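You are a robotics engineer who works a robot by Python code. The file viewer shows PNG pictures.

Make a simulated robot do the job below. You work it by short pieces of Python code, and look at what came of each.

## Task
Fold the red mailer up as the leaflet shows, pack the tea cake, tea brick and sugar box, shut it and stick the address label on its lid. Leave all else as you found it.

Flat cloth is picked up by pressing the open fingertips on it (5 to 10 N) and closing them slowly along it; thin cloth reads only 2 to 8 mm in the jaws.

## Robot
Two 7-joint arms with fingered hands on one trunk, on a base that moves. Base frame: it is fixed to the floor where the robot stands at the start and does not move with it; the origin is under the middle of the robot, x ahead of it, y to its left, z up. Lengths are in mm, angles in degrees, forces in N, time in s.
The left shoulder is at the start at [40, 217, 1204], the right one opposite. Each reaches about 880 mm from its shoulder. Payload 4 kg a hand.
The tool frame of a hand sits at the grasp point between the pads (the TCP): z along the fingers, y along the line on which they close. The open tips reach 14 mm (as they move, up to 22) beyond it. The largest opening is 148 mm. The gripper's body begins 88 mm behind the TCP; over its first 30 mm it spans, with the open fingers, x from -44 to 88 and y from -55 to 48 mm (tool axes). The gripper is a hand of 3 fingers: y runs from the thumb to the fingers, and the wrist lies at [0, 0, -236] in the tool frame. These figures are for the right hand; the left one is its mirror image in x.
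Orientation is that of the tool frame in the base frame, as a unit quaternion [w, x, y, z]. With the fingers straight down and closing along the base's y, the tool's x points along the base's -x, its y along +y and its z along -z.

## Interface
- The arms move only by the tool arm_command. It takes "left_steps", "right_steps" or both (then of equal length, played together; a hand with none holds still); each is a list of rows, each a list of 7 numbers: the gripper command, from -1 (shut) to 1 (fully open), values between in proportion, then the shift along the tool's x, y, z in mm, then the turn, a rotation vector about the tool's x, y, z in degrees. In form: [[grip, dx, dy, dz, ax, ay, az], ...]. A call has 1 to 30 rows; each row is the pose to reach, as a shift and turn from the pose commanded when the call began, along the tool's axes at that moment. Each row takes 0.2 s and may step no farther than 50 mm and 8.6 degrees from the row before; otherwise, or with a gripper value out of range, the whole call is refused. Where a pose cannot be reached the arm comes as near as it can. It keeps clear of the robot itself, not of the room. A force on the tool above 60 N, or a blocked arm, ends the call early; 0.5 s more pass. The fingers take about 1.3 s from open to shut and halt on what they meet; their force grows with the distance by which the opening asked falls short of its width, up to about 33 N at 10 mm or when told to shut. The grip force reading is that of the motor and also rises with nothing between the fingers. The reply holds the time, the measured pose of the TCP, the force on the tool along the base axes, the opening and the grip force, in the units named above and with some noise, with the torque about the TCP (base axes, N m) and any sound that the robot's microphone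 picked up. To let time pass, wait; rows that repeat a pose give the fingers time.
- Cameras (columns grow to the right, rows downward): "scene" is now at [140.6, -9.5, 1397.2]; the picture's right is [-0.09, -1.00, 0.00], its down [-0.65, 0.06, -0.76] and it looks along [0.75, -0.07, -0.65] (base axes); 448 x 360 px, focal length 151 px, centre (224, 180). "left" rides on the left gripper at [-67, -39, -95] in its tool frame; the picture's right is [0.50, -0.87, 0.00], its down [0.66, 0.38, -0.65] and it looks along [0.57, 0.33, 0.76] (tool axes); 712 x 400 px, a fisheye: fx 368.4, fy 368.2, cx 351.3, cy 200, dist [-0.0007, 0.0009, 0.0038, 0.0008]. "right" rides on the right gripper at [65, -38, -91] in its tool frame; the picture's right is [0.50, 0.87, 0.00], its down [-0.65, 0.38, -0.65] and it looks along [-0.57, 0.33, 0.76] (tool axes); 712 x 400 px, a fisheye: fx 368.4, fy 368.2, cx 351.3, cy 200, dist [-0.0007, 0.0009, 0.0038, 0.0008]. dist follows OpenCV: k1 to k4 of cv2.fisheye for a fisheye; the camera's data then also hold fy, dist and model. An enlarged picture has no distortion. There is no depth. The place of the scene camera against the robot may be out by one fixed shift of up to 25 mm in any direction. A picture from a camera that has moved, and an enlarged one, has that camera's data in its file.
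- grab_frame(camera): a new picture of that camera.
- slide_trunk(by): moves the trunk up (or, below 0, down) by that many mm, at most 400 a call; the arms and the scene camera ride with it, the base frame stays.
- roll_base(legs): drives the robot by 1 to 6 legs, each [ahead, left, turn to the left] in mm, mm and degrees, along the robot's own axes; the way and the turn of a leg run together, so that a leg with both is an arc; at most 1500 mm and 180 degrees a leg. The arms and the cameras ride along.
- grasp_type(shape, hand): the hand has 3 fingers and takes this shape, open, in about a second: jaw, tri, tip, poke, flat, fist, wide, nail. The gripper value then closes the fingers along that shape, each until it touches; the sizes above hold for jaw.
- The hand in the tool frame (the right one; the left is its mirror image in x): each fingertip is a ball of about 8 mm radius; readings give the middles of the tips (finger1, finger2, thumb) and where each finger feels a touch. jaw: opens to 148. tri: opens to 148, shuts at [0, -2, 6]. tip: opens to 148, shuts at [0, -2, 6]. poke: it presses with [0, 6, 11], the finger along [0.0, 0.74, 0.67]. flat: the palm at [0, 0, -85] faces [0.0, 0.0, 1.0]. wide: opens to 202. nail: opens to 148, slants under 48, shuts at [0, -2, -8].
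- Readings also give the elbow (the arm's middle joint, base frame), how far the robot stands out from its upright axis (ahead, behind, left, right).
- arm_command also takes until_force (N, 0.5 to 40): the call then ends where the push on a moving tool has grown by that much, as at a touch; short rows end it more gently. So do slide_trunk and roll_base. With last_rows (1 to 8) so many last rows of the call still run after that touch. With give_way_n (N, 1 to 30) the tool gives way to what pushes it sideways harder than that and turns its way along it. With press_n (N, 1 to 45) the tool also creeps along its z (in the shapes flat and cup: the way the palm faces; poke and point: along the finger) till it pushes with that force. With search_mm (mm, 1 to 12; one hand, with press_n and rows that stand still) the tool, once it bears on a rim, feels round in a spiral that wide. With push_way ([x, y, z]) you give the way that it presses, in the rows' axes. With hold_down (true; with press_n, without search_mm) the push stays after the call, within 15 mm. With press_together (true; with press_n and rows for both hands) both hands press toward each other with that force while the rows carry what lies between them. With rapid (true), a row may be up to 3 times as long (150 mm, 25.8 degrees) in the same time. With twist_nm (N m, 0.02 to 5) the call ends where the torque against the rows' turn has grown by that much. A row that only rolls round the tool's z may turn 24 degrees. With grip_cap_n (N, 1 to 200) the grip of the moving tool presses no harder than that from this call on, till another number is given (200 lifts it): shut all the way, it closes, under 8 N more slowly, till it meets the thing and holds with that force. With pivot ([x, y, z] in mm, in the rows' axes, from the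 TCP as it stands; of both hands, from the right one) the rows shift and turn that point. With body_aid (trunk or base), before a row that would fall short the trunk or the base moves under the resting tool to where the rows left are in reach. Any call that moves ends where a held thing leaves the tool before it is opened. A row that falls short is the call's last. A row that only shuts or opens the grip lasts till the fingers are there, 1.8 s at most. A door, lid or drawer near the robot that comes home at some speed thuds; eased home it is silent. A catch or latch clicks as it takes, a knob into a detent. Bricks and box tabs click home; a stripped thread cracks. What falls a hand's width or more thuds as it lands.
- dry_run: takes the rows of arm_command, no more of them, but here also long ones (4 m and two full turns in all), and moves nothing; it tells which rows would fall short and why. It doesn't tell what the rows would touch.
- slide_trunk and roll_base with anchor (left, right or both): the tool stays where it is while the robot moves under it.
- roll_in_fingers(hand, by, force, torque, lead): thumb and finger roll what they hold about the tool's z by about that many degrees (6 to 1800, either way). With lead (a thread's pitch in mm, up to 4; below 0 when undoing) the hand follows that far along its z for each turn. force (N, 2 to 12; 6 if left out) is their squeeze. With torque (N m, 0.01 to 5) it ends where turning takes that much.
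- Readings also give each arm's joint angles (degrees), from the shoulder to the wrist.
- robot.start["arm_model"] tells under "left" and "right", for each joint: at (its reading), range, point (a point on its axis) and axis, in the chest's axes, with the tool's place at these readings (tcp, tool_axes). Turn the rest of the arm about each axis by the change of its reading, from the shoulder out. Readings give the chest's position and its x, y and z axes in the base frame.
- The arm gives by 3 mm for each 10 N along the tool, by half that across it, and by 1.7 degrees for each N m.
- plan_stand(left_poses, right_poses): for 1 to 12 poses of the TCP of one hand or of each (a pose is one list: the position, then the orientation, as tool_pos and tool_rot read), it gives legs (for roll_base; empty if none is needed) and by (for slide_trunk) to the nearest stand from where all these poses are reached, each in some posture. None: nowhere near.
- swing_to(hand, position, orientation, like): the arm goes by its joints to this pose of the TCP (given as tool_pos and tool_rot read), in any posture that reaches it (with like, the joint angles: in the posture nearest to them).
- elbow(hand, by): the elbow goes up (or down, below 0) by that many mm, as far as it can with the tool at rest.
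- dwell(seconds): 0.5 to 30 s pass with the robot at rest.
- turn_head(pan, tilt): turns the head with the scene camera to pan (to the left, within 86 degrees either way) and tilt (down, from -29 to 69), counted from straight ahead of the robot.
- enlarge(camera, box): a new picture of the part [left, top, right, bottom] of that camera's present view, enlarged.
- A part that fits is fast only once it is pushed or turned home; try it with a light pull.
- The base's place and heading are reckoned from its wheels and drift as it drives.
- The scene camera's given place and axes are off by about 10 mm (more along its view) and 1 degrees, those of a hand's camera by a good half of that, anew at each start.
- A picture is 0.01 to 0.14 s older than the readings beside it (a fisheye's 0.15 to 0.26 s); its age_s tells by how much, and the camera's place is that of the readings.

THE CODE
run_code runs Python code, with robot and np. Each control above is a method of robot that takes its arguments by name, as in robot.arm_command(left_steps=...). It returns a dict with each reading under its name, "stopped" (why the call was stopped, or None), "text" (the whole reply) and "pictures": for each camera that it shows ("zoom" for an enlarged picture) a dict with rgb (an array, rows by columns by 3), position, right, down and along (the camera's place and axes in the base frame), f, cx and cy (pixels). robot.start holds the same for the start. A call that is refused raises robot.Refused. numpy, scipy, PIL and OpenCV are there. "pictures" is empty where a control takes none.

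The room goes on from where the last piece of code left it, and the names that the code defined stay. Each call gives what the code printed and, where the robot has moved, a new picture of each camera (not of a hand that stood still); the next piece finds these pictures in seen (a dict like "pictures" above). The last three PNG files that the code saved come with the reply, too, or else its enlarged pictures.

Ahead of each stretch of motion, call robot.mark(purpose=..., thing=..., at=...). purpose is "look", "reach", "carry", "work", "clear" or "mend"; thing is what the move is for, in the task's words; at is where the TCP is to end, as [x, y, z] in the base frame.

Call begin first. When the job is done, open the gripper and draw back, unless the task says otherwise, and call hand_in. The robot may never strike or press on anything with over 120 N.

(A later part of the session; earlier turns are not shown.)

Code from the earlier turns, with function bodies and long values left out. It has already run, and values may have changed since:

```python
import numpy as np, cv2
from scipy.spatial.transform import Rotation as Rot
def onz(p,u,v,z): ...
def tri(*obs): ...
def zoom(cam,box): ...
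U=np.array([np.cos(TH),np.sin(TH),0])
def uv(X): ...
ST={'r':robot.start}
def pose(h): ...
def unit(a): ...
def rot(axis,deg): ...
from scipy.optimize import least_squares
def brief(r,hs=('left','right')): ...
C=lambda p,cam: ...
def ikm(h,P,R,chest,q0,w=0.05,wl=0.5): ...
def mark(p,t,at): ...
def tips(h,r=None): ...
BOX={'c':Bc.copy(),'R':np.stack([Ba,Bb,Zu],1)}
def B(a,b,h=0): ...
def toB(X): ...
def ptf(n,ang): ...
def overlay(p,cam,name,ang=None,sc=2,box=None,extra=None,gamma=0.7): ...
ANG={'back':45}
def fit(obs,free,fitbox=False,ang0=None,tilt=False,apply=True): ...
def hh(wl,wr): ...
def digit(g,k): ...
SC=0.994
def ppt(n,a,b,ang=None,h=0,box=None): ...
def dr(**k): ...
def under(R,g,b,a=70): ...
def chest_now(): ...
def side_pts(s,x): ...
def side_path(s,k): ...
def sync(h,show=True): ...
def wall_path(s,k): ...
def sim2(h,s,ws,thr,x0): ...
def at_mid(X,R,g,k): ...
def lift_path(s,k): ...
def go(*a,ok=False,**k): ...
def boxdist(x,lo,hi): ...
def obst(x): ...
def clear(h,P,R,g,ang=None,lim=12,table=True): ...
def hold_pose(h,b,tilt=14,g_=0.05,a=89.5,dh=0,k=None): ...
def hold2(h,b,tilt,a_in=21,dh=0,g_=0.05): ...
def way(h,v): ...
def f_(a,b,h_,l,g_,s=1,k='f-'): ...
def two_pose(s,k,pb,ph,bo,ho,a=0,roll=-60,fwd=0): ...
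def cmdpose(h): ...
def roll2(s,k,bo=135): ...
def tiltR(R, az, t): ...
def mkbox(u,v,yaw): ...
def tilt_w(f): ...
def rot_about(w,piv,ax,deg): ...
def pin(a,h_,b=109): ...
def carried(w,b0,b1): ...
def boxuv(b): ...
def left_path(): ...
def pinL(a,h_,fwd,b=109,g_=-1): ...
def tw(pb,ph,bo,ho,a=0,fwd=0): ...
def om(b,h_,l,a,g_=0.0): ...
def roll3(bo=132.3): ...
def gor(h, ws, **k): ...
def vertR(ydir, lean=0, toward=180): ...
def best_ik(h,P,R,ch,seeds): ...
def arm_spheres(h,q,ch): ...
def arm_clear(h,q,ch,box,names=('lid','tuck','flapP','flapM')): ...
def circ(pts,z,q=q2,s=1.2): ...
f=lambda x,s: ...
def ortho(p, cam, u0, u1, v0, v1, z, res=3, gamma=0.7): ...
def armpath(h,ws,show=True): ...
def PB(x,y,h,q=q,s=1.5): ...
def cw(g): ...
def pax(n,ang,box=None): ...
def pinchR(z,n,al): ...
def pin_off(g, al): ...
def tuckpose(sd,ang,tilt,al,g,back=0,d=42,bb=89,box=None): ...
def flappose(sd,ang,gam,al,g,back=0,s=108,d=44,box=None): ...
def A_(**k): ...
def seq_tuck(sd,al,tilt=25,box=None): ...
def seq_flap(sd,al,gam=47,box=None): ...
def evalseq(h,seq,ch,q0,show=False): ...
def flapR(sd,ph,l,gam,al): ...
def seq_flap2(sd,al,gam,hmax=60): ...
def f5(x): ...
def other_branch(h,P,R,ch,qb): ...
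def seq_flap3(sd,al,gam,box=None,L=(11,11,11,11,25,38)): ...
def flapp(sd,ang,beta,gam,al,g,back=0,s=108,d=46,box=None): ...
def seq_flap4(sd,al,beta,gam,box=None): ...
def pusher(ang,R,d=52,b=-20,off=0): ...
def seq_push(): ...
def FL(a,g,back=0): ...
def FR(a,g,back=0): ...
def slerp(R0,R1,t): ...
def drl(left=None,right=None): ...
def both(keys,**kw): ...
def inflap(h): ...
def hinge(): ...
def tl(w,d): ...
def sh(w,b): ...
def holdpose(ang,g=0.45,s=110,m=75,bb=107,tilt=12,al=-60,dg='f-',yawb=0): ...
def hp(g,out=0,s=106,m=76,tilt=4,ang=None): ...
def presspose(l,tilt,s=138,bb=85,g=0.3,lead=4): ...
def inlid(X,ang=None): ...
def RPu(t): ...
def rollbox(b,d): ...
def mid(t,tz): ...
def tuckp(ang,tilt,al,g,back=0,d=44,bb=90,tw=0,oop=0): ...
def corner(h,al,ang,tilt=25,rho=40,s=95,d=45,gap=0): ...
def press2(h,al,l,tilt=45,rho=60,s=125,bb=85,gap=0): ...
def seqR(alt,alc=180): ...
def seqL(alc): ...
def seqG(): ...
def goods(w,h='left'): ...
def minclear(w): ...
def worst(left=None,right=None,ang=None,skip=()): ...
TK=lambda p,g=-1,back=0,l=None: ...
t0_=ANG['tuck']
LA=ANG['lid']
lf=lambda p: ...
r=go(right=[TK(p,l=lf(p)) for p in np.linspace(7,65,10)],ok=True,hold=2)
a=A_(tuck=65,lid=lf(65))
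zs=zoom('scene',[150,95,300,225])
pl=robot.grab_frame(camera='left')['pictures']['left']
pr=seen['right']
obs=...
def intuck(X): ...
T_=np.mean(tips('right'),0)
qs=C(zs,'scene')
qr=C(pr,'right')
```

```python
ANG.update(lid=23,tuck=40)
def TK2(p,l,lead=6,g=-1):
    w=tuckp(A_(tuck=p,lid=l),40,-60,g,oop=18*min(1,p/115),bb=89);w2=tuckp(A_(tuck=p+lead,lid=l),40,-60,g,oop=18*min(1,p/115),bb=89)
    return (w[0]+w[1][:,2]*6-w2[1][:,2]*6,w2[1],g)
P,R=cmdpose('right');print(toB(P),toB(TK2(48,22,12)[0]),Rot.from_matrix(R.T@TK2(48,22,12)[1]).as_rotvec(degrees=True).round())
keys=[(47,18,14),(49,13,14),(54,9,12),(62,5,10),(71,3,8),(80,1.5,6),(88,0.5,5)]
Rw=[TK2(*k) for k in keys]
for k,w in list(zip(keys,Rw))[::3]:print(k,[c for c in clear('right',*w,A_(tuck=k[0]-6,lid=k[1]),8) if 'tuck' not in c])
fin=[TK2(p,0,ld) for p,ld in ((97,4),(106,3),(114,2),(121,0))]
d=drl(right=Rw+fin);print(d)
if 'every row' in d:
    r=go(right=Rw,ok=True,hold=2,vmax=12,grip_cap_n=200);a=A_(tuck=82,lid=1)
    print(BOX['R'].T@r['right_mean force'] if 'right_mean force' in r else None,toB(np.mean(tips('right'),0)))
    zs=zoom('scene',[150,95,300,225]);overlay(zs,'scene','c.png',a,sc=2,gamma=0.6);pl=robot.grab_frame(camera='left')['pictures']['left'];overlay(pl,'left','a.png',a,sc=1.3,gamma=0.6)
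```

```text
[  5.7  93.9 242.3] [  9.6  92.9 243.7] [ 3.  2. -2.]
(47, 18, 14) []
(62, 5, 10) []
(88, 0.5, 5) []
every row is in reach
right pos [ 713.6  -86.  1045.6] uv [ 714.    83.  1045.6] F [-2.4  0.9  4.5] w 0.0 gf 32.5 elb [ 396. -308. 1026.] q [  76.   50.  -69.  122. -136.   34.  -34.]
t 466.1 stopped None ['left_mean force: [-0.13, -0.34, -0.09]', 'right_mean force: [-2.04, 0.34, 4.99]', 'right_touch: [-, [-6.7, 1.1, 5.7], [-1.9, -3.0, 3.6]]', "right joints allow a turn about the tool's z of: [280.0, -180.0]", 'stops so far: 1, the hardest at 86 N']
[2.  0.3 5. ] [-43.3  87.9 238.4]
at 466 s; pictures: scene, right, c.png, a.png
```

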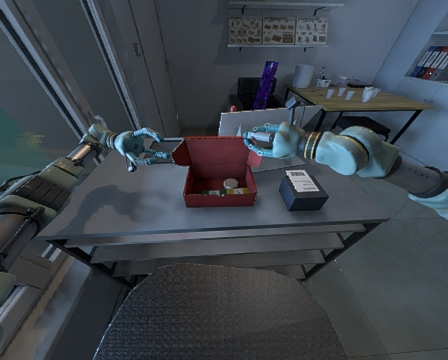

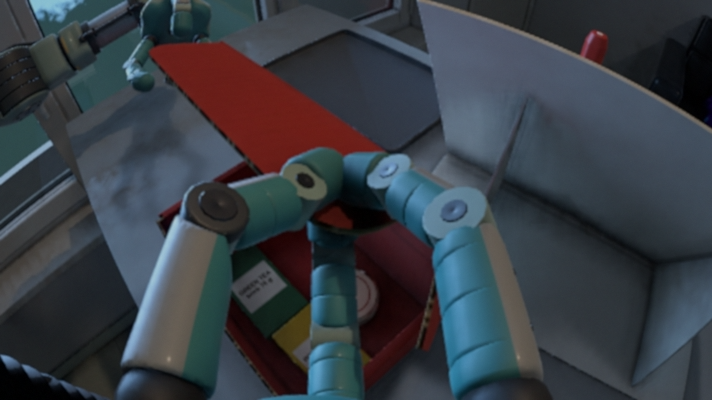

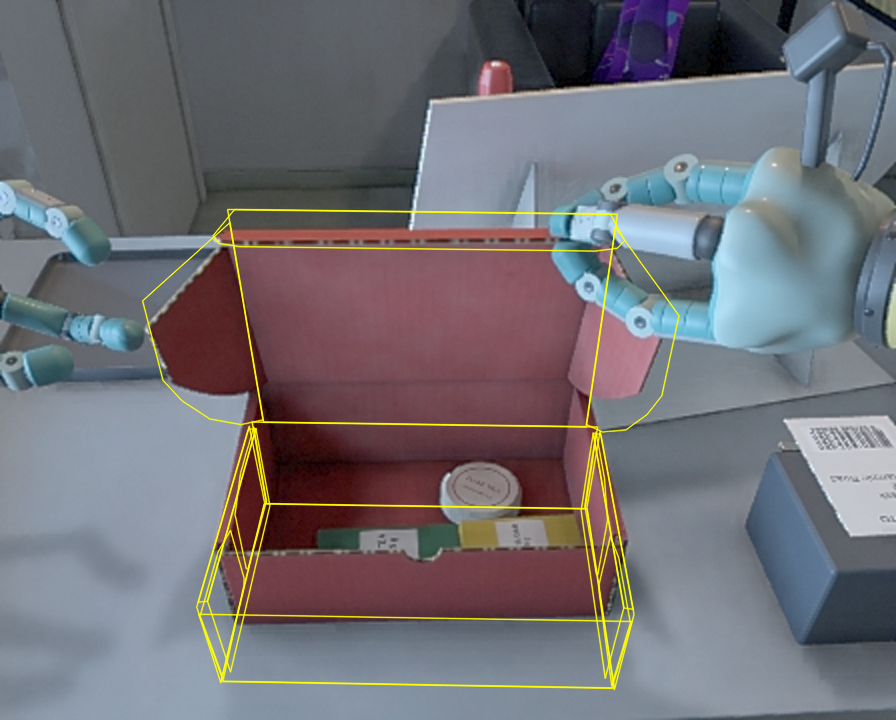

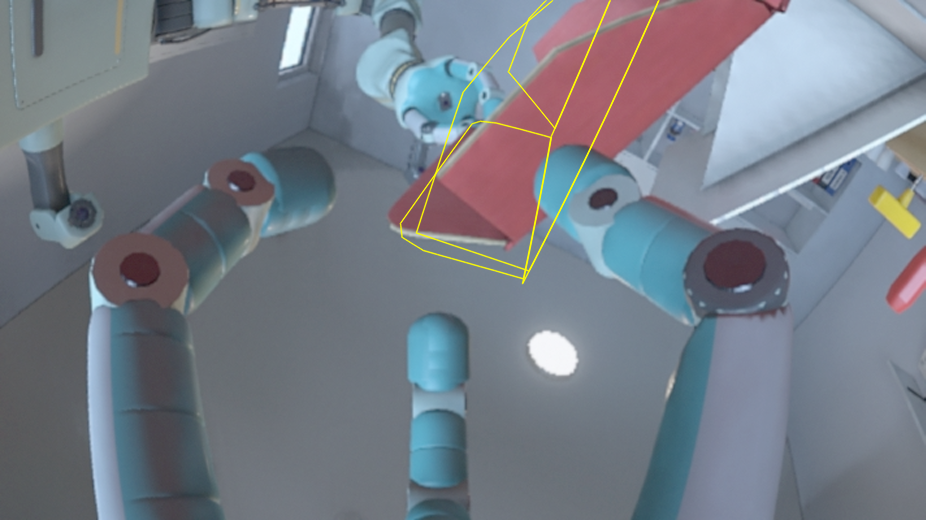

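```python
pr=seen['right']
obs=[(zs,'scene',2,[('base',78,-122.5,237,623),('base',78,122.5,610,616),('sideM',79,-198.5,217,548),('sideP',79,198.5,626,543),('sideM',-79,-198.5,251,393),('lid',-155,113,570,381),('flapM',-277,-178,148,334),('flapP',-277,178,660,338),('flapM',-302,-113,228,247)]),
(pl,'left',1.3,[('flapM',-277,-178,440,178),('flapM',-302,-113,512,245),('tuck',-373,-103,392,222),('flapM',-157,-113,765,3)]),
(pr,'right',1,[('tuck',-373,-103,152,50),('tuck',-310,-109,222,42),('front',152.3,-121,159,218)])]
BOX['c']=BOX['c']+U*45
fit(obs,['lid','flapP','flapM','tuck'],True,ang0=A_(tuck=60,lid=20));print(boxuv(BOX));yaw=boxuv(BOX)[2]
T_=np.mean(tips('right'),0);print(intuck(T_),toB(T_),'back corners',uv(B(-80,-122)).round(),uv(B(-80,122)).round())
qs=C(zs,'scene');qr=C(pr,'right')
for nm,a_,b_ in (('panel top left',(432,100),(419,1)),('left gusset top',(535,165),(529,94))):
    X,e=tri((qs,f(a_[0],2),f(a_[1],2)),(qr,*b_));print(nm,uv(X).round(),e)
print('panel foot left',uv(onz(qr,447,154,804)).round(),'gusset foot',uv(onz(qr,489,200,804)).round(),'right gusset foot',uv(onz(qs,f(808,2),f(384,2),804)).round(),'plate edge',uv(onz(qs,f(640,2),f(420,2),804)).round(),uv(onz(qs,f(888,2),f(385,2),804)).round())
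overlay(zs,'scene','c.png',sc=2,gamma=0.6)
```

```text
{'lid': 21.4, 'flapP': 64.9, 'flapM': 46.6, 'tuck': 57.2} box [ 1.6 -4.4  3.1] res [ 2.6  2.5 -0.5  0.3  1.9  2.   0.7 -1.2  2.1 -2.6  1.4 -1.   0.9 -0.2  0.6  1.6 -1.8 -3.6 -1.3  1.2  1.4  3.1 -3.8 -0.1  3.   7.1 -3.2  0.1 -1.2
 -6.2 -6.7 -3.5]
[727.7 174.3  -1.3]
[46.5 87.9 -3.8] [  9.2  87.4 238.4] back corners [811. 294. 804.] [805.  50. 804.]
panel top left [ 855.  160. 1064.] [2.0, 2.0]
left gusset top [ 909.   83. 1002.] [1.7, 1.7]
panel foot left [1001.  184.  804.] gusset foot [976.  97. 804.] right gusset foot [ 890. -175.  804.] plate edge [849. -14. 804.] [ 885. -246.  804.]
at 466 s; pictures: c.png
```

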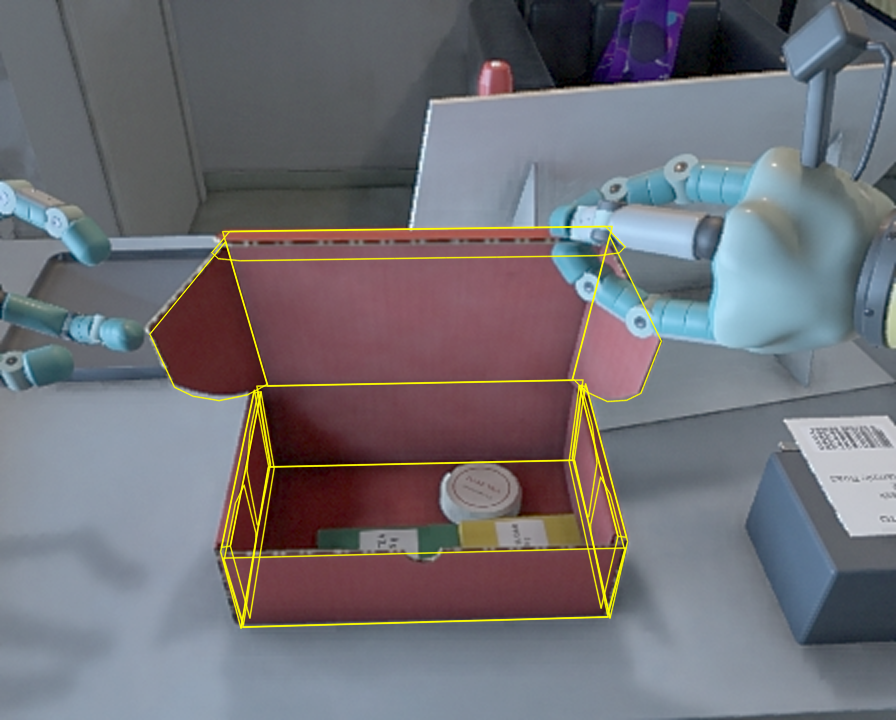

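```python
def TK3(p,l,lead=0,box=None,g=-1,oop=None,d=45,back=0):
    global BOX
    B0=dict(BOX)
    if box:BOX.update(box)
    o=18*min(1,p/115) if oop is None else oop
    w=tuckp(A_(tuck=p,lid=l),40,-60,g,back,d=d,oop=o,bb=88);w2=tuckp(A_(tuck=p+lead,lid=l),40,-60,g,back,d=d,oop=o,bb=88);BOX.update(B0)
    return (w[0]+w[1][:,2]*(6+back)-w2[1][:,2]*(6+back),w2[1],g)
bu=boxuv(BOX);b1=mkbox(bu[0]-22,bu[1],bu[2]);b2=mkbox(bu[0]-45,bu[1],bu[2]);b3=mkbox(bu[0]-68,bu[1],bu[2])
print(toB(cmdpose('right')[0]),toB(TK3(60,21,12)[0]))
Rw=[TK3(48,21,12),TK3(36,21,8),TK3(30,20,5,b1),TK3(28,20,4,b2),TK3(28,20,4,b3)]
print([uv(w[0]).round() for w in Rw]);d=dr(right=Rw);print(d)
if 'every row' in d:
    mark('mend','red mailer',Rw[-1][0]);r=go(right=Rw,ok=True,hold=2,vmax=12);BOX.update(b3);ANG.update(tuck=28,lid=20)
    print(BOX['R'].T@r['right_mean force'] if 'right_mean force' in r else None,toB(np.mean(tips('right'),0)))
    zs=zoom('scene',[150,95,300,225]);overlay(zs,'scene','c.png',sc=2,gamma=0.6);pl=robot.grab_frame(camera='left')['pictures']['left'];overlay(pl,'left','a.png',sc=1.3,gamma=0.6)
```

```text
[  9.8  92.1 237.8] [ 11.3  91.8 236.3]
[array([ 718.,   83., 1050.]), array([ 724.,   82., 1058.]), array([ 708.,   82., 1064.]), array([ 687.,   82., 1065.]), array([ 664.,   82., 1065.])]
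every row is in reach
right pos [ 665.6  -77.4 1065. ] uv [ 665.3   80.1 1065. ] F [ 0.5 -1.3 -1.2] w 0.0 gf 32.8 elb [ 391. -315. 1110.] q [ 94.  51. -76. 118. -95.  49. -35.]
t 468.8 stopped None ['left_mean force: [0.35, 0.1, 0.01]', 'right_mean force: [-0.05, -0.32, -0.05]', 'right_touch: [-, [-6.2, 0.7, 6.0], -]', "right joints allow a turn about the tool's z of: [210.0, -130.0]", 'stops so far: 1, the hardest at 86 N']
[-0.   0.3 -0.1] [ -8.3  89.6 257.3]
at 469 s; pictures: scene, right, c.png, a.png
```

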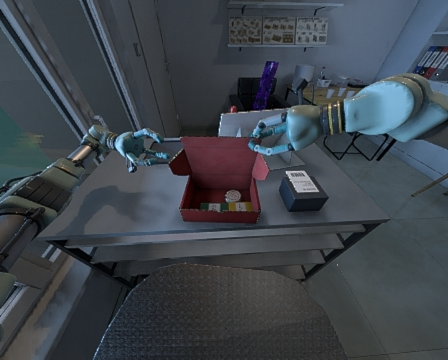

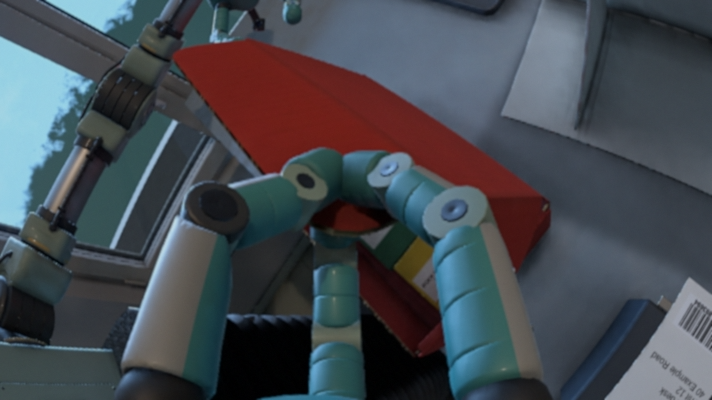

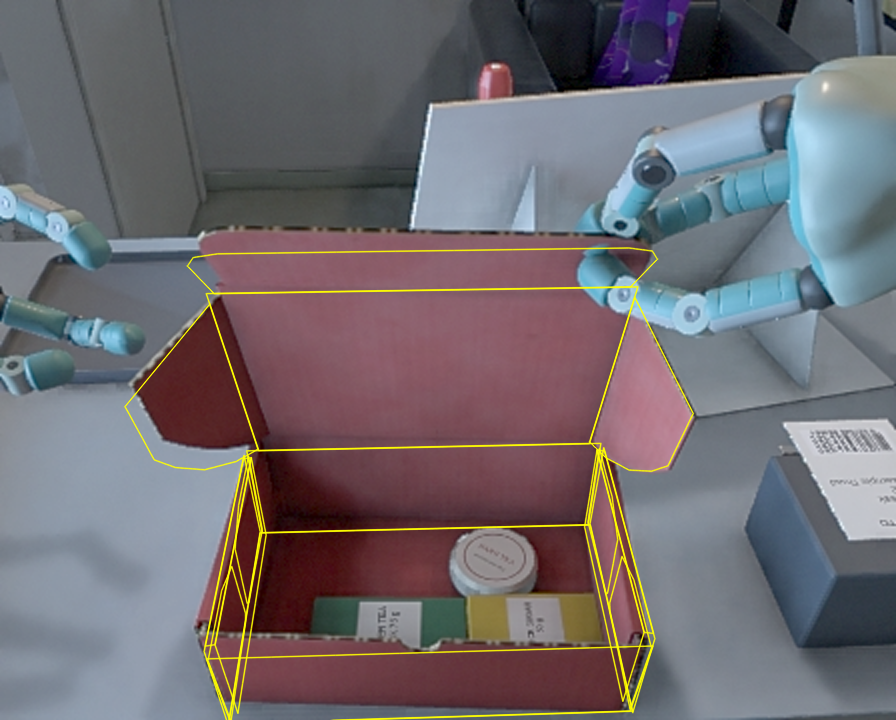

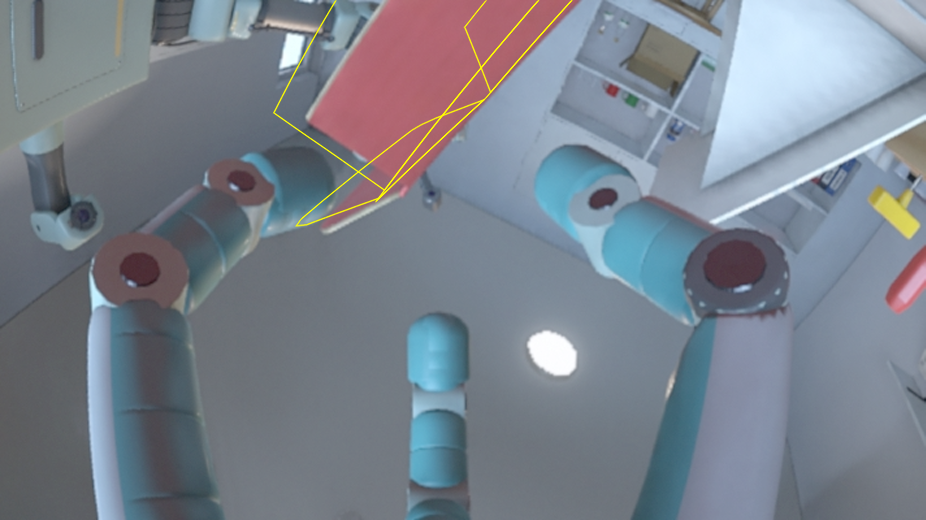

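```python
pr=seen['right']
obs=[(zs,'scene',2,[('base',78,-122.5,222,698),('base',78,122.5,627,711),('sideM',79,-198.5,195,625),('sideP',79,198.5,647,632),('sideM',-79,-198.5,253,447),('lid',-155,113,596,450),('flapM',-277,-178,129,385),('flapP',-277,178,695,414),('flapM',-302,-113,218,296)]),
(pl,'left',1.3,[('flapM',-277,-178,308,120),('flapM',-302,-113,402,186),('tuck',-373,-103,323,231)]),
(pr,'right',1,[('tuck',-373,-103,174,57),('tuck',-310,-109,247,40),('lid',-155,-113,364,76),('back',-155,121,547,203),('front',152.3,121,415,356)])]
fit(obs,['lid','flapP','flapM','tuck'],True);print(boxuv(BOX));yaw=boxuv(BOX)[2]
T_=np.mean(tips('right'),0);print(intuck(T_),toB(T_))
_obst0=obst
def obst(x):
    d=_obst0(x);x=uv(x);e=unit(np.array([36,-232.]));n=np.array([-e[1],e[0]]);y=x[:2]-[820,152];s_,t_=y@e,y@n;p=np.array([s_,t_,x[2]])
    plate=boxdist(p,(-5,-3,790),(430,190,808));gus=min(boxdist(p,(s0-4,10+0.28*max(0,min(200,x[2]-804)),790),(s0+4,190,1005)) for s0 in (72,333))
    tt=np.clip((x[2]-804)/260,0,1);pan=boxdist(p,(-8,180-148*tt-4,790),(430,200,1068))*0.87
    d['STAND']=min(plate,gus,pan);return d
PL,RL=cmdpose('left');res=[]
for ps in range(0,360,20):
    R_=vertR(ps,20,100+yaw)
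    T=np.array([R_@digit(-1,k) for k in ('f+','f-','th')]);Tb=T@BOX['R'];P_=B(-83-8.5-1,45,66)-T[np.argmax(Tb[:,0])]
    c=clear('left',P_,R_,-1,A_(tuck=60),12);res.append((ps,int(np.linalg.norm(Rot.from_matrix(RL.T@R_).as_rotvec(degrees=True))),[x for x in c if 'tip' not in x],hh((P_,R_,-1),TK3(45,20))[0]))
for x in res:print(x)
```

```text
{'lid': 21.4, 'flapP': 63.8, 'flapM': 42.5, 'tuck': 27.2} box [ 5.1 -2.3 -3.5] res [ 2.2  3.9 -0.7  1.6  3.5  3.5  0.3  5.2  1.4 -3.4  1.1 -3.9 -0.1  2.2  0.8  4.5  0.5  0.1 -0.6  2.6  1.2  3.3 -8.3 -1.2 -1.6 -3.5 -2.3 -6.7  0.2
 -4.1  0.3 -4.3 -0.4 -5.7]
[665.2 173.2  -4.9]
[43.1 88.8 -5.9] [ -8.2  88.2 257.3]
(0, 150, ['back+:th2=-9', 'lid-:f12=10', 'lid-:f22=9', 'lid+:th2=-8', 'lid-:palm=-15', 'lid-:neck=11', 'lid-:cam=-12'], 48)
(20, 166, ['back-:f12=3', 'back+:th2=-10', 'lid-:f12=3', 'lid-:f22=11', 'lid-:th0=-11', 'lid-:palm=-12', 'lid-:neck=11'], 66)
(40, 176, ['back-:f11=-6', 'back-:th2=-8', 'lid-:f11=-6', 'lid-:f22=11', 'lid+:th0=-11', 'lid-:palm=-6', 'lid-:neck=10'], 87)
(60, 160, ['back+:f12=-10', 'back-:th2=-4', 'lid+:f12=-11', 'lid-:th2=-5', 'lid-:palm=-6', 'lid-:neck=10'], 81)
(80, 143, ['back-:f12=-9', 'back-:th2=1', 'lid+:f10=-11', 'lid-:th2=1', 'lid-:palm=-12', 'lid-:neck=11'], 87)
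(100, 128, ['back+:f12=-9', 'back-:th2=6', 'lid+:f12=-7', 'lid-:f22=11', 'lid-:th2=6', 'lid-:palm=-15', 'lid-:neck=11'], 88)
(120, 112, ['back+:f12=-9', 'lid+:f12=-8', 'lid-:f22=10', 'lid-:th2=9', 'lid-:palm=-15', 'lid-:neck=11'], 90)
(140, 98, ['back+:f12=-10', 'back-:f22=3', 'lid-:f10=-11', 'lid-:f22=3', 'lid-:th2=11', 'lid-:palm=-12', 'lid-:neck=11'], 89)
(160, 86, ['back-:f12=-8', 'back-:f21=-6', 'lid+:f10=-11', 'lid-:f21=-6', 'lid-:th2=11', 'lid-:palm=-6', 'lid-:neck=10'], 87)
(180, 76, ['back-:f12=-4', 'back+:f22=-10', 'lid-:f12=-5', 'lid+:f22=-11', 'lid-:palm=-6', 'lid-:neck=10'], 81)
(200, 70, ['back-:f12=1', 'back-:f22=-9', 'lid-:f12=1', 'lid+:f20=-11', 'lid-:palm=-12', 'lid-:neck=11'], 87)
(220, 69, ['back-:f12=6', 'back+:f22=-9', 'lid-:f12=6', 'lid+:f22=-7', 'lid-:th2=11', 'lid-:palm=-15', 'lid-:neck=11', 'lid-:cam=-13'], 88)
(240, 72, ['back+:f22=-9', 'lid-:f12=9', 'lid+:f22=-8', 'lid-:th2=10', 'lid-:palm=-15', 'lid-:neck=11', 'lid-:cam=-13'], 90)
(260, 80, ['back+:f22=-10', 'back-:th2=3', 'lid-:f12=11', 'lid-:f20=-11', 'lid-:th2=3', 'lid-:palm=-12', 'lid-:neck=11', 'lid+:cam=-5'], 89)
(280, 91, ['back-:f22=-8', 'back-:th1=-6', 'lid-:f12=11', 'lid+:f20=-11', 'lid-:th1=-6', 'lid-:palm=-6', 'lid-:neck=10', 'lid+:cam=3'], 87)
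(300, 104, ['back-:f22=-4', 'back+:th2=-10', 'lid-:f22=-5', 'lid+:th2=-11', 'lid-:palm=-6', 'lid-:neck=10', 'lid+:cam=3'], 74)
(320, 119, ['back-:f22=1', 'back-:th2=-9', 'lid-:f22=1', 'lid+:th0=-11', 'lid-:palm=-12', 'lid-:neck=11', 'lid+:cam=-5'], 53)
(340, 134, ['back-:f22=6', 'back+:th2=-9', 'lid-:f12=11', 'lid-:f22=6', 'lid+:th2=-7', 'lid-:palm=-15', 'lid-:neck=11', 'lid-:cam=-12'], 43)
at 469 s; pictures: none, as the robot has not moved
```

```python
ANG['lid']=20.5
def backstop(R_,s=38,b=45,gap=1):
    m_=pax('lid',ANG)[:,2];T=np.array([R_@digit(-1,k) for k in ('f+','f-','th')]);return (ppt('lid',-155-s,b,None,-9.5-gap)-T[np.argmax(T@m_)],R_,-1)
for ps in (160,175,190,205):
  for ln,az in ((22,65),(26,55),(30,60)):
    w=backstop(vertR(ps,ln,az+yaw));c=clear('left',*w,A_(tuck=60),6);q,e,ea=ikm('left',w[0],w[1],chest_now(),np.array(ST['r']['left_joint angles']))
    print(ps,ln,az,int(np.linalg.norm(Rot.from_matrix(RL.T@w[1]).as_rotvec(degrees=True))),[x for x in c if 'tip' not in x],hh(w,TK3(45,20))[0],q.round(),round(e,1),arm_clear('left',q,chest_now(),BOX))
```

```text
160 22 65 78 ['lid-:f12=-3', 'lid-:f22=0'] 76 [  88.   12.  -73.   59. -118.  114.   -1.] 0.0 (4, 'tuck', 'fore')
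160 26 55 74 ['lid-:f12=-1', 'STAND:neck=13'] 85 [  89.    9.  -75.   50. -114.  118.   -8.] 0.0 (-3, 'STAND', 'wrist')
160 30 60 71 ['lid-:f12=-1', 'lid-:f22=-0', 'STAND:neck=17'] 89 [  87.   11.  -72.   53. -113.  116.   -7.] 0.0 (1, 'STAND', 'wrist')
175 22 65 71 ['lid-:f12=0', 'lid-:f22=-3'] 72 [  88.   10.  -72.   59. -119.  115.   14.] 0.0 (1, 'tuck', 'fore')
175 26 55 67 ['lid-:f22=-2', 'STAND:neck=12'] 83 [  89.    8.  -74.   49. -115.  119.    7.] 0.0 (-3, 'STAND', 'wrist')
175 30 60 63 ['lid-:f22=-2', 'STAND:neck=15'] 87 [  87.   10.  -71.   52. -114.  116.    8.] 0.0 (-1, 'STAND', 'wrist')
190 22 65 66 ['lid-:f21=-7'] 78 [  88.   10.  -71.   58. -121.  117.   29.] 0.0 (0, 'tuck', 'fore')
190 26 55 63 ['lid-:f22=-4', 'STAND:neck=12'] 89 [  89.    8.  -73.   48. -117.  120.   21.] 0.0 (-4, 'STAND', 'wrist')
190 30 60 59 ['lid-:f22=-5', 'STAND:neck=14'] 94 [  87.   10.  -70.   51. -115.  117.   23.] 0.0 (-1, 'STAND', 'wrist')
205 22 65 65 ['lid-:f21=-11', 'STAND:neck=25'] 85 [  87.   10.  -69.   58. -123.  118.   43.] 0.0 (-1, 'tuck', 'fore')
205 26 55 62 ['lid-:f21=-7', 'STAND:neck=11'] 97 [  89.    7.  -72.   48. -118.  121.   35.] 0.0 (-5, 'STAND', 'wrist')
205 30 60 58 ['lid-:f21=-8', 'STAND:neck=14'] 101 [  86.   10.  -69.   51. -117.  118.   37.] 0.0 (-2, 'STAND', 'wrist')
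at 469 s; pictures: none, as the robot has not moved
```

```python
W0=(*cmdpose('right'),-1);Hp,Hx=hinge()
def swing(d,lag):
    w=rot_about(W0,Hp,Hx,-d);tip=w[0]+w[1][:,2]*6;R_=rot(Hx,-lag+1e-9)@w[1];return (tip-R_[:,2]*6,R_,-1)
Rw=[swing(2,6),swing(5,9),swing(8.5,10),swing(12,10)]
d=dr(right=Rw);print(d)
if 'every row' in d:
    mark('work','tuck flap of the lid',Rw[-1][0]);zs0=zoom('scene',[150,95,300,225]);r=go(right=Rw,ok=True,hold=2,vmax=8);a=A_(lid=ANG['lid']-12)
    print(BOX['R'].T@r['right_mean force'] if 'right_mean force' in r else None,toB(np.mean(tips('right'),0)))
    zs=zoom('scene',[150,95,300,225]);overlay(zs,'scene','c.png',a,sc=2,gamma=0.6);pl=robot.grab_frame(camera='left')['pictures']['left'];overlay(pl,'left','a.png',a,sc=1.3,gamma=0.6)
```

```text
every row is in reach
right pos [ 703.4  -87.1 1077.1] uv [ 704.3   79.5 1077.1] F [ 0.2 -0.6 -0.1] w 0.0 gf 33.1 elb [ 436. -274. 1129.] q [ 97.  42. -76.  95. -78.  69. -47.]
t 470.9 stopped None ['left_mean force: [-0.1, -0.06, -0.03]', 'right_mean force: [-0.29, 0.02, 0.18]', 'right_touch: [-, [-5.8, 0.7, 5.7], -]', "right joints allow a turn about the tool's z of: [270.0, -120.0]", 'stops so far: 1, the hardest at 86 N']
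[0.3 0.1 0.2] [-46.1  85.4 269.8]
at 471 s; pictures: scene, right, c.png, a.png
```

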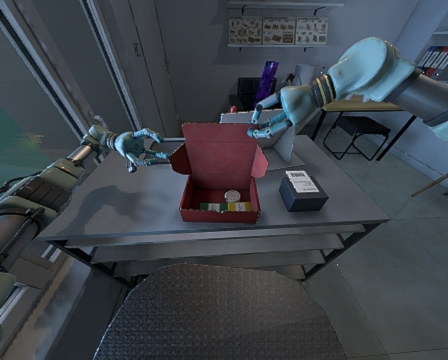

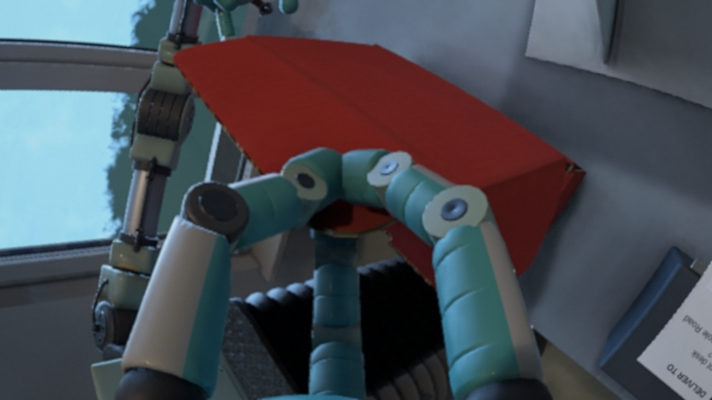

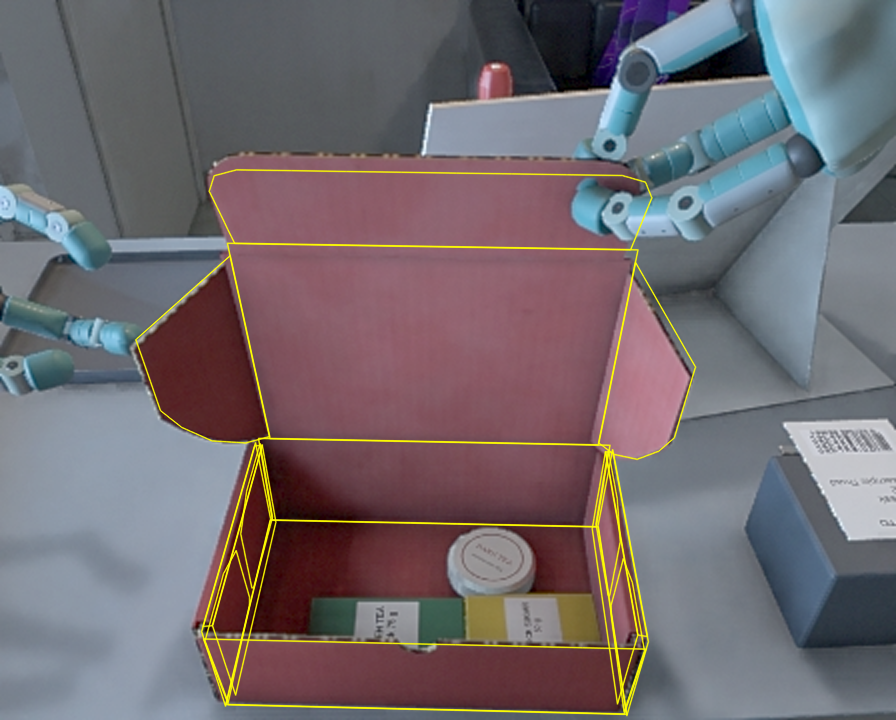

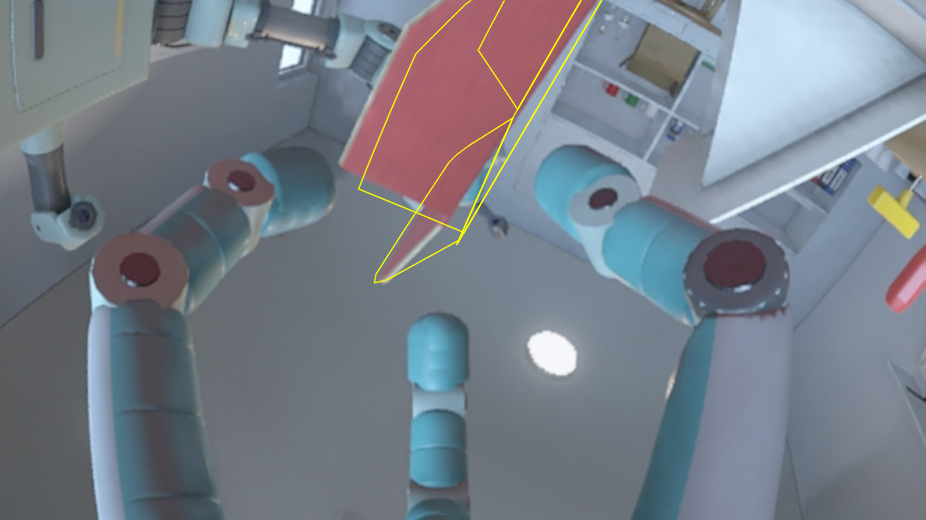

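```python
import inspect
ps=robot.enlarge(camera='scene',box=[150,95,300,225])['pictures']['zoom']
pl=robot.grab_frame(camera='left')['pictures']['left']
pr=robot.grab_frame(camera='right')['pictures']['right']
ANG['lid']=11.5;ANG['tuck']=15
overlay(ps,'scene','s.png',sc=2);overlay(pl,'left','l.png',sc=2);overlay(pr,'right','r.png',sc=2)
print(ps['rgb'].shape)
```

```text
(360, 448, 3)
at 471 s; pictures: s.png, l.png, r.png
```

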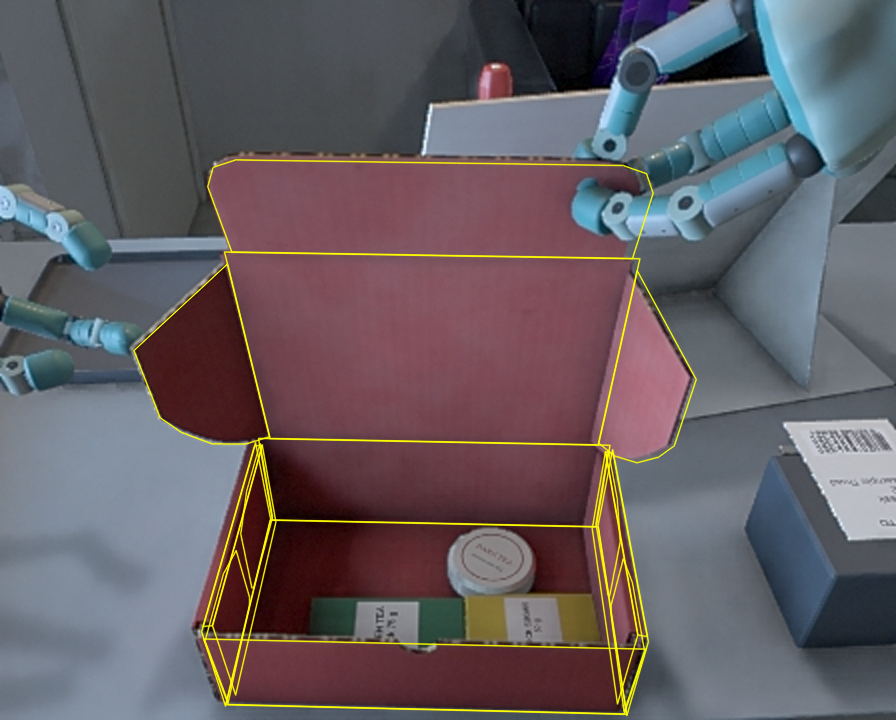

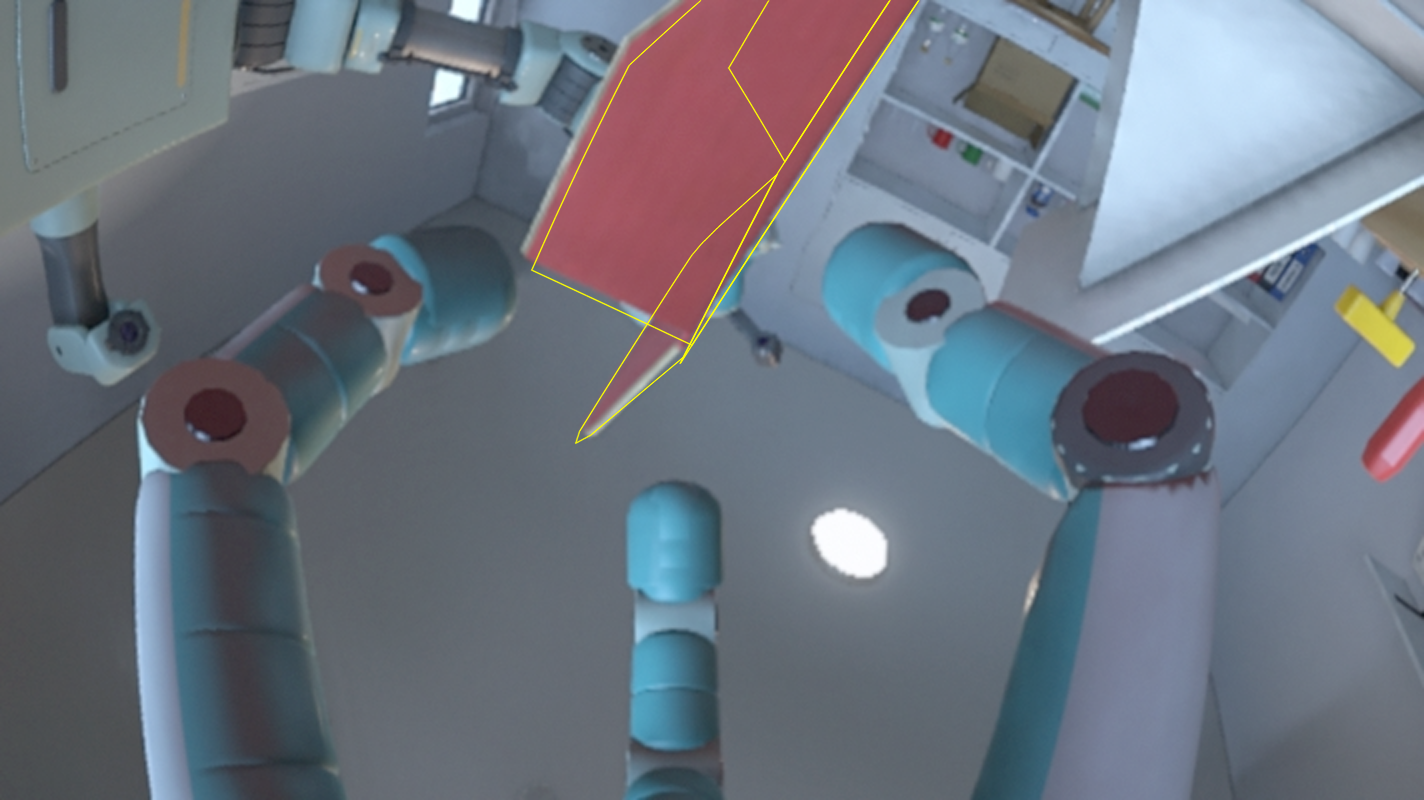

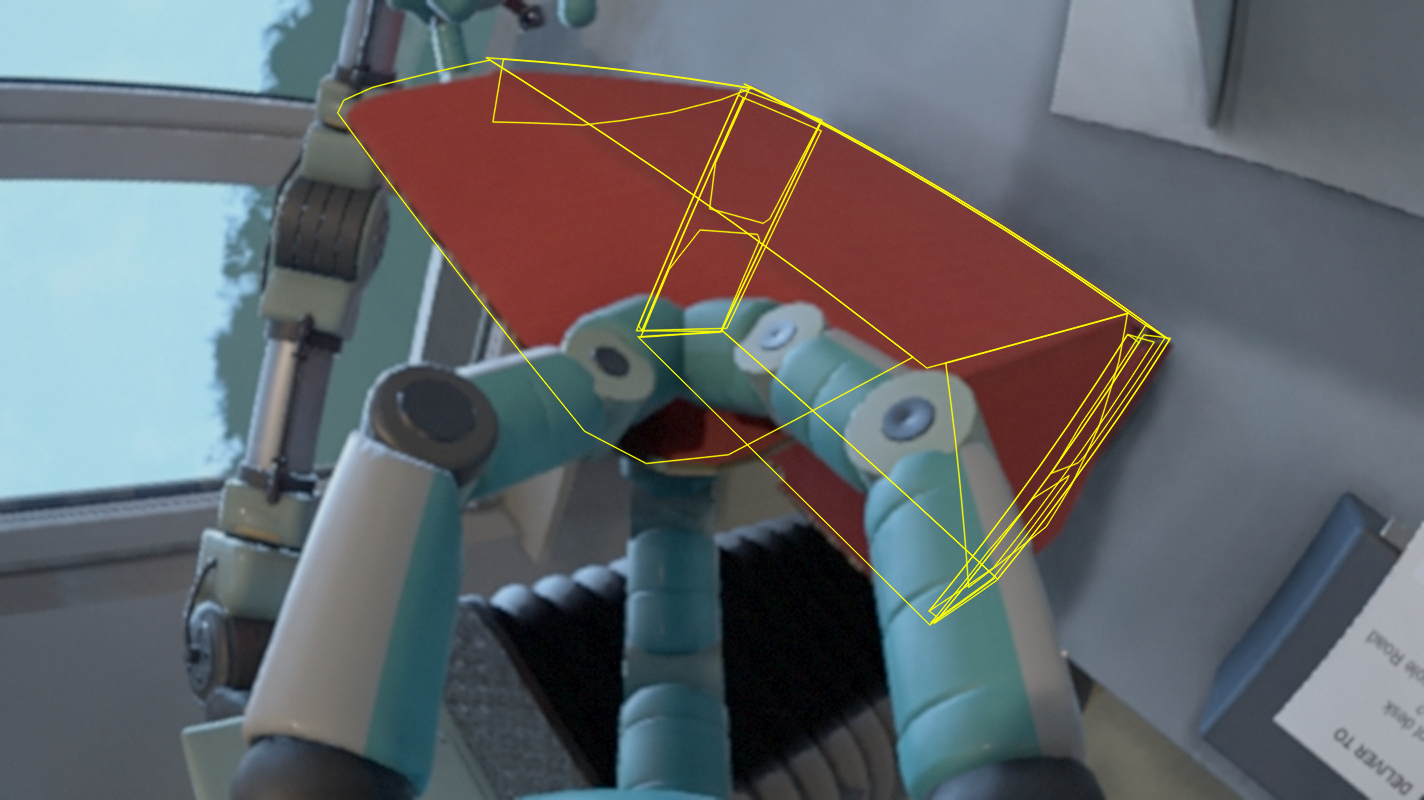

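```python
P0,R0=cmdpose('right')
def res(x):
    w=TK3(x[0],x[1],x[2],d=x[3],oop=x[4]);return np.r_[w[0]-P0,Rot.from_matrix(R0.T@w[1]).as_rotvec(degrees=True)]
s=least_squares(lambda x:np.r_[res(x),0.3*(x[3]-44.5),0.05*(x[0]-17)],[17,11.5,-10,45,3]);print(s.x.round(1),s.fun.round(1))
print('tips in tuck',[intuck(t) for t in tips('right')])
def line(p,l):
    a=A_(tuck=p,lid=l);X=toB(ppt('tuck',-310-45,88,a));H=toB(ppt('back',-155,88,a));d=X-H;return np.degrees(np.arctan2(d[0],d[2])),np.linalg.norm(d)
for p,l in [(17,11.5),(30,8),(45,4),(60,1),(75,-2),(90,-4),(105,-5),(118,-5)]:
    w=TK3(p,l);print(p,l,np.round(line(p,l),1),uv(w[0]).round(),clear('right',*w,A_(tuck=min(p,112),lid=l),15))
brief(ST['r'])
```

```text
[22.7  9.3 -0.2 43.7  8.3] [-0.3 -1.   0.1 -2.3  1.3  0.3 -0.2  0.3]
tips in tuck [array([40.3, 89.7, -6.9]), array([44. , 85.3,  5.4]), array([46.2, 82.9, -7.2])]
17 11.5 [ 11.9 197.3] [ 700.   78. 1078.] ['tuck-:f1tip=-6', 'tuck+:f2tip=-5', 'tuck-:thtip=-6']
30 8 [ 11.2 194.1] [ 702.   78. 1076.] ['tuck-:f1tip=-6', 'tuck+:f2tip=-5', 'tuck-:thtip=-6']
45 4 [ 10.3 188.4] [ 705.   78. 1071.] ['tuck-:f1tip=-6', 'tuck+:f2tip=-4', 'tuck-:thtip=-6']
60 1 [ 10.  180.6] [ 707.   77. 1064.] ['tuck-:f1tip=-7', 'tuck+:f2tip=-4', 'tuck-:thtip=-7']
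75 -2 [  9.2 171.2] [ 710.   77. 1054.] ['tuck-:f1tip=-7', 'tuck+:f2tip=-4', 'tuck-:thtip=-7']
90 -4 [  8.8 160.4] [ 712.   77. 1044.] ['tuck-:f1tip=-7', 'tuck+:f2tip=-4', 'tuck-:thtip=-7']
105 -5 [  8.5 148.9] [ 713.   77. 1032.] ['tuck-:f1tip=-7', 'tuck+:f2tip=-5', 'tuck-:thtip=-7', 'flapP+:f21=8']
118 -5 [  8.1 138.8] [ 715.   77. 1021.] ['tuck-:f12=-9', 'tuck+:f2tip=0', 'tuck+:th2=-10', 'flapP+:f20=-0']
left pos [815.3 184.5 981.2] uv [749.7 369.7 981.2] F [ 0.3 -0.2  0.6] w 58.2 gf 0.1 elb [545. 591. 986.] q [ 66.  40. -48.  46. -82. 133.   4.]
right pos [ 703.4  -87.1 1077.1] uv [ 704.3   79.5 1077.1] F [ 0.2 -0.6 -0.1] w 0.0 gf 33.1 elb [ 436. -274. 1129.] q [ 97.  42. -76.  95. -78.  69. -47.]
t 470.9 stopped None ['left_mean force: [-0.1, -0.06, -0.03]', 'right_mean force: [-0.29, 0.02, 0.18]', 'right_touch: [-, [-5.8, 0.7, 5.7], -]', "right joints allow a turn about the tool's z of: [270.0, -120.0]", 'stops so far: 1, the hardest at 86 N']
at 471 s; pictures: none, as the robot has not moved
```

```python
path=[TK3(34,7,oop=8.5),TK3(46,4,oop=9),TK3(60,1,oop=10),TK3(72,-1.5),TK3(82,-3)]
print(dr(right=path))
m=worst(right=path,ang=A_(lid=0,tuck=60),skip=('tuck','lid','flapP'))
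if m>10:
    mark('work','tuck flap of the mailer',path[-1][0])
    r=go(right=path,vmax=20,wmax=5,hold=1);brief(r,('right',))
    ANG.update(lid=-2,tuck=74)
    ps=zoom('scene',[150,95,300,225]);pl=robot.grab_frame(camera='left')['pictures']['left']
    overlay(ps,'scene','s.png',sc=2);overlay(pl,'left','l.png',sc=2)
    print('tips in tuck',[intuck(t) for t in tips('right')])
```

```text
every row is in reach
10 steps; nearest: []
right pos [ 707.8  -91.  1054.7] uv [ 709.5   76.7 1054.7] F [0.2 2.6 8.1] w 0.0 gf 32.9 elb [ 396. -314. 1084.] q [  88.   51.  -78.  119. -118.   36.  -33.]
t 473.5 stopped None ['right_touch: [-, [-5.1, 0.7, 6.2], -]', "right joints allow a turn about the tool's z of: [270.0, -210.0]", 'stops so far: 1, the hardest at 86 N']
right pos [ 707.8  -91.  1054.7] uv [ 709.5   76.7 1054.7] F [0.2 2.6 8.1] w 0.0 gf 32.9 elb [ 396. -314. 1084.] q [  88.   51.  -78.  119. -118.   36.  -33.]
t 473.5 stopped None ['right_touch: [-, [-5.1, 0.7, 6.2], -]', "right joints allow a turn about the tool's z of: [270.0, -210.0]", 'stops so far: 1, the hardest at 86 N']
tips in tuck [array([43.2, 91.9, -4.2]), array([48.9, 86.5,  7.2]), array([49.9, 85.5, -5.2])]
at 473 s; pictures: scene, right, s.png, l.png
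```

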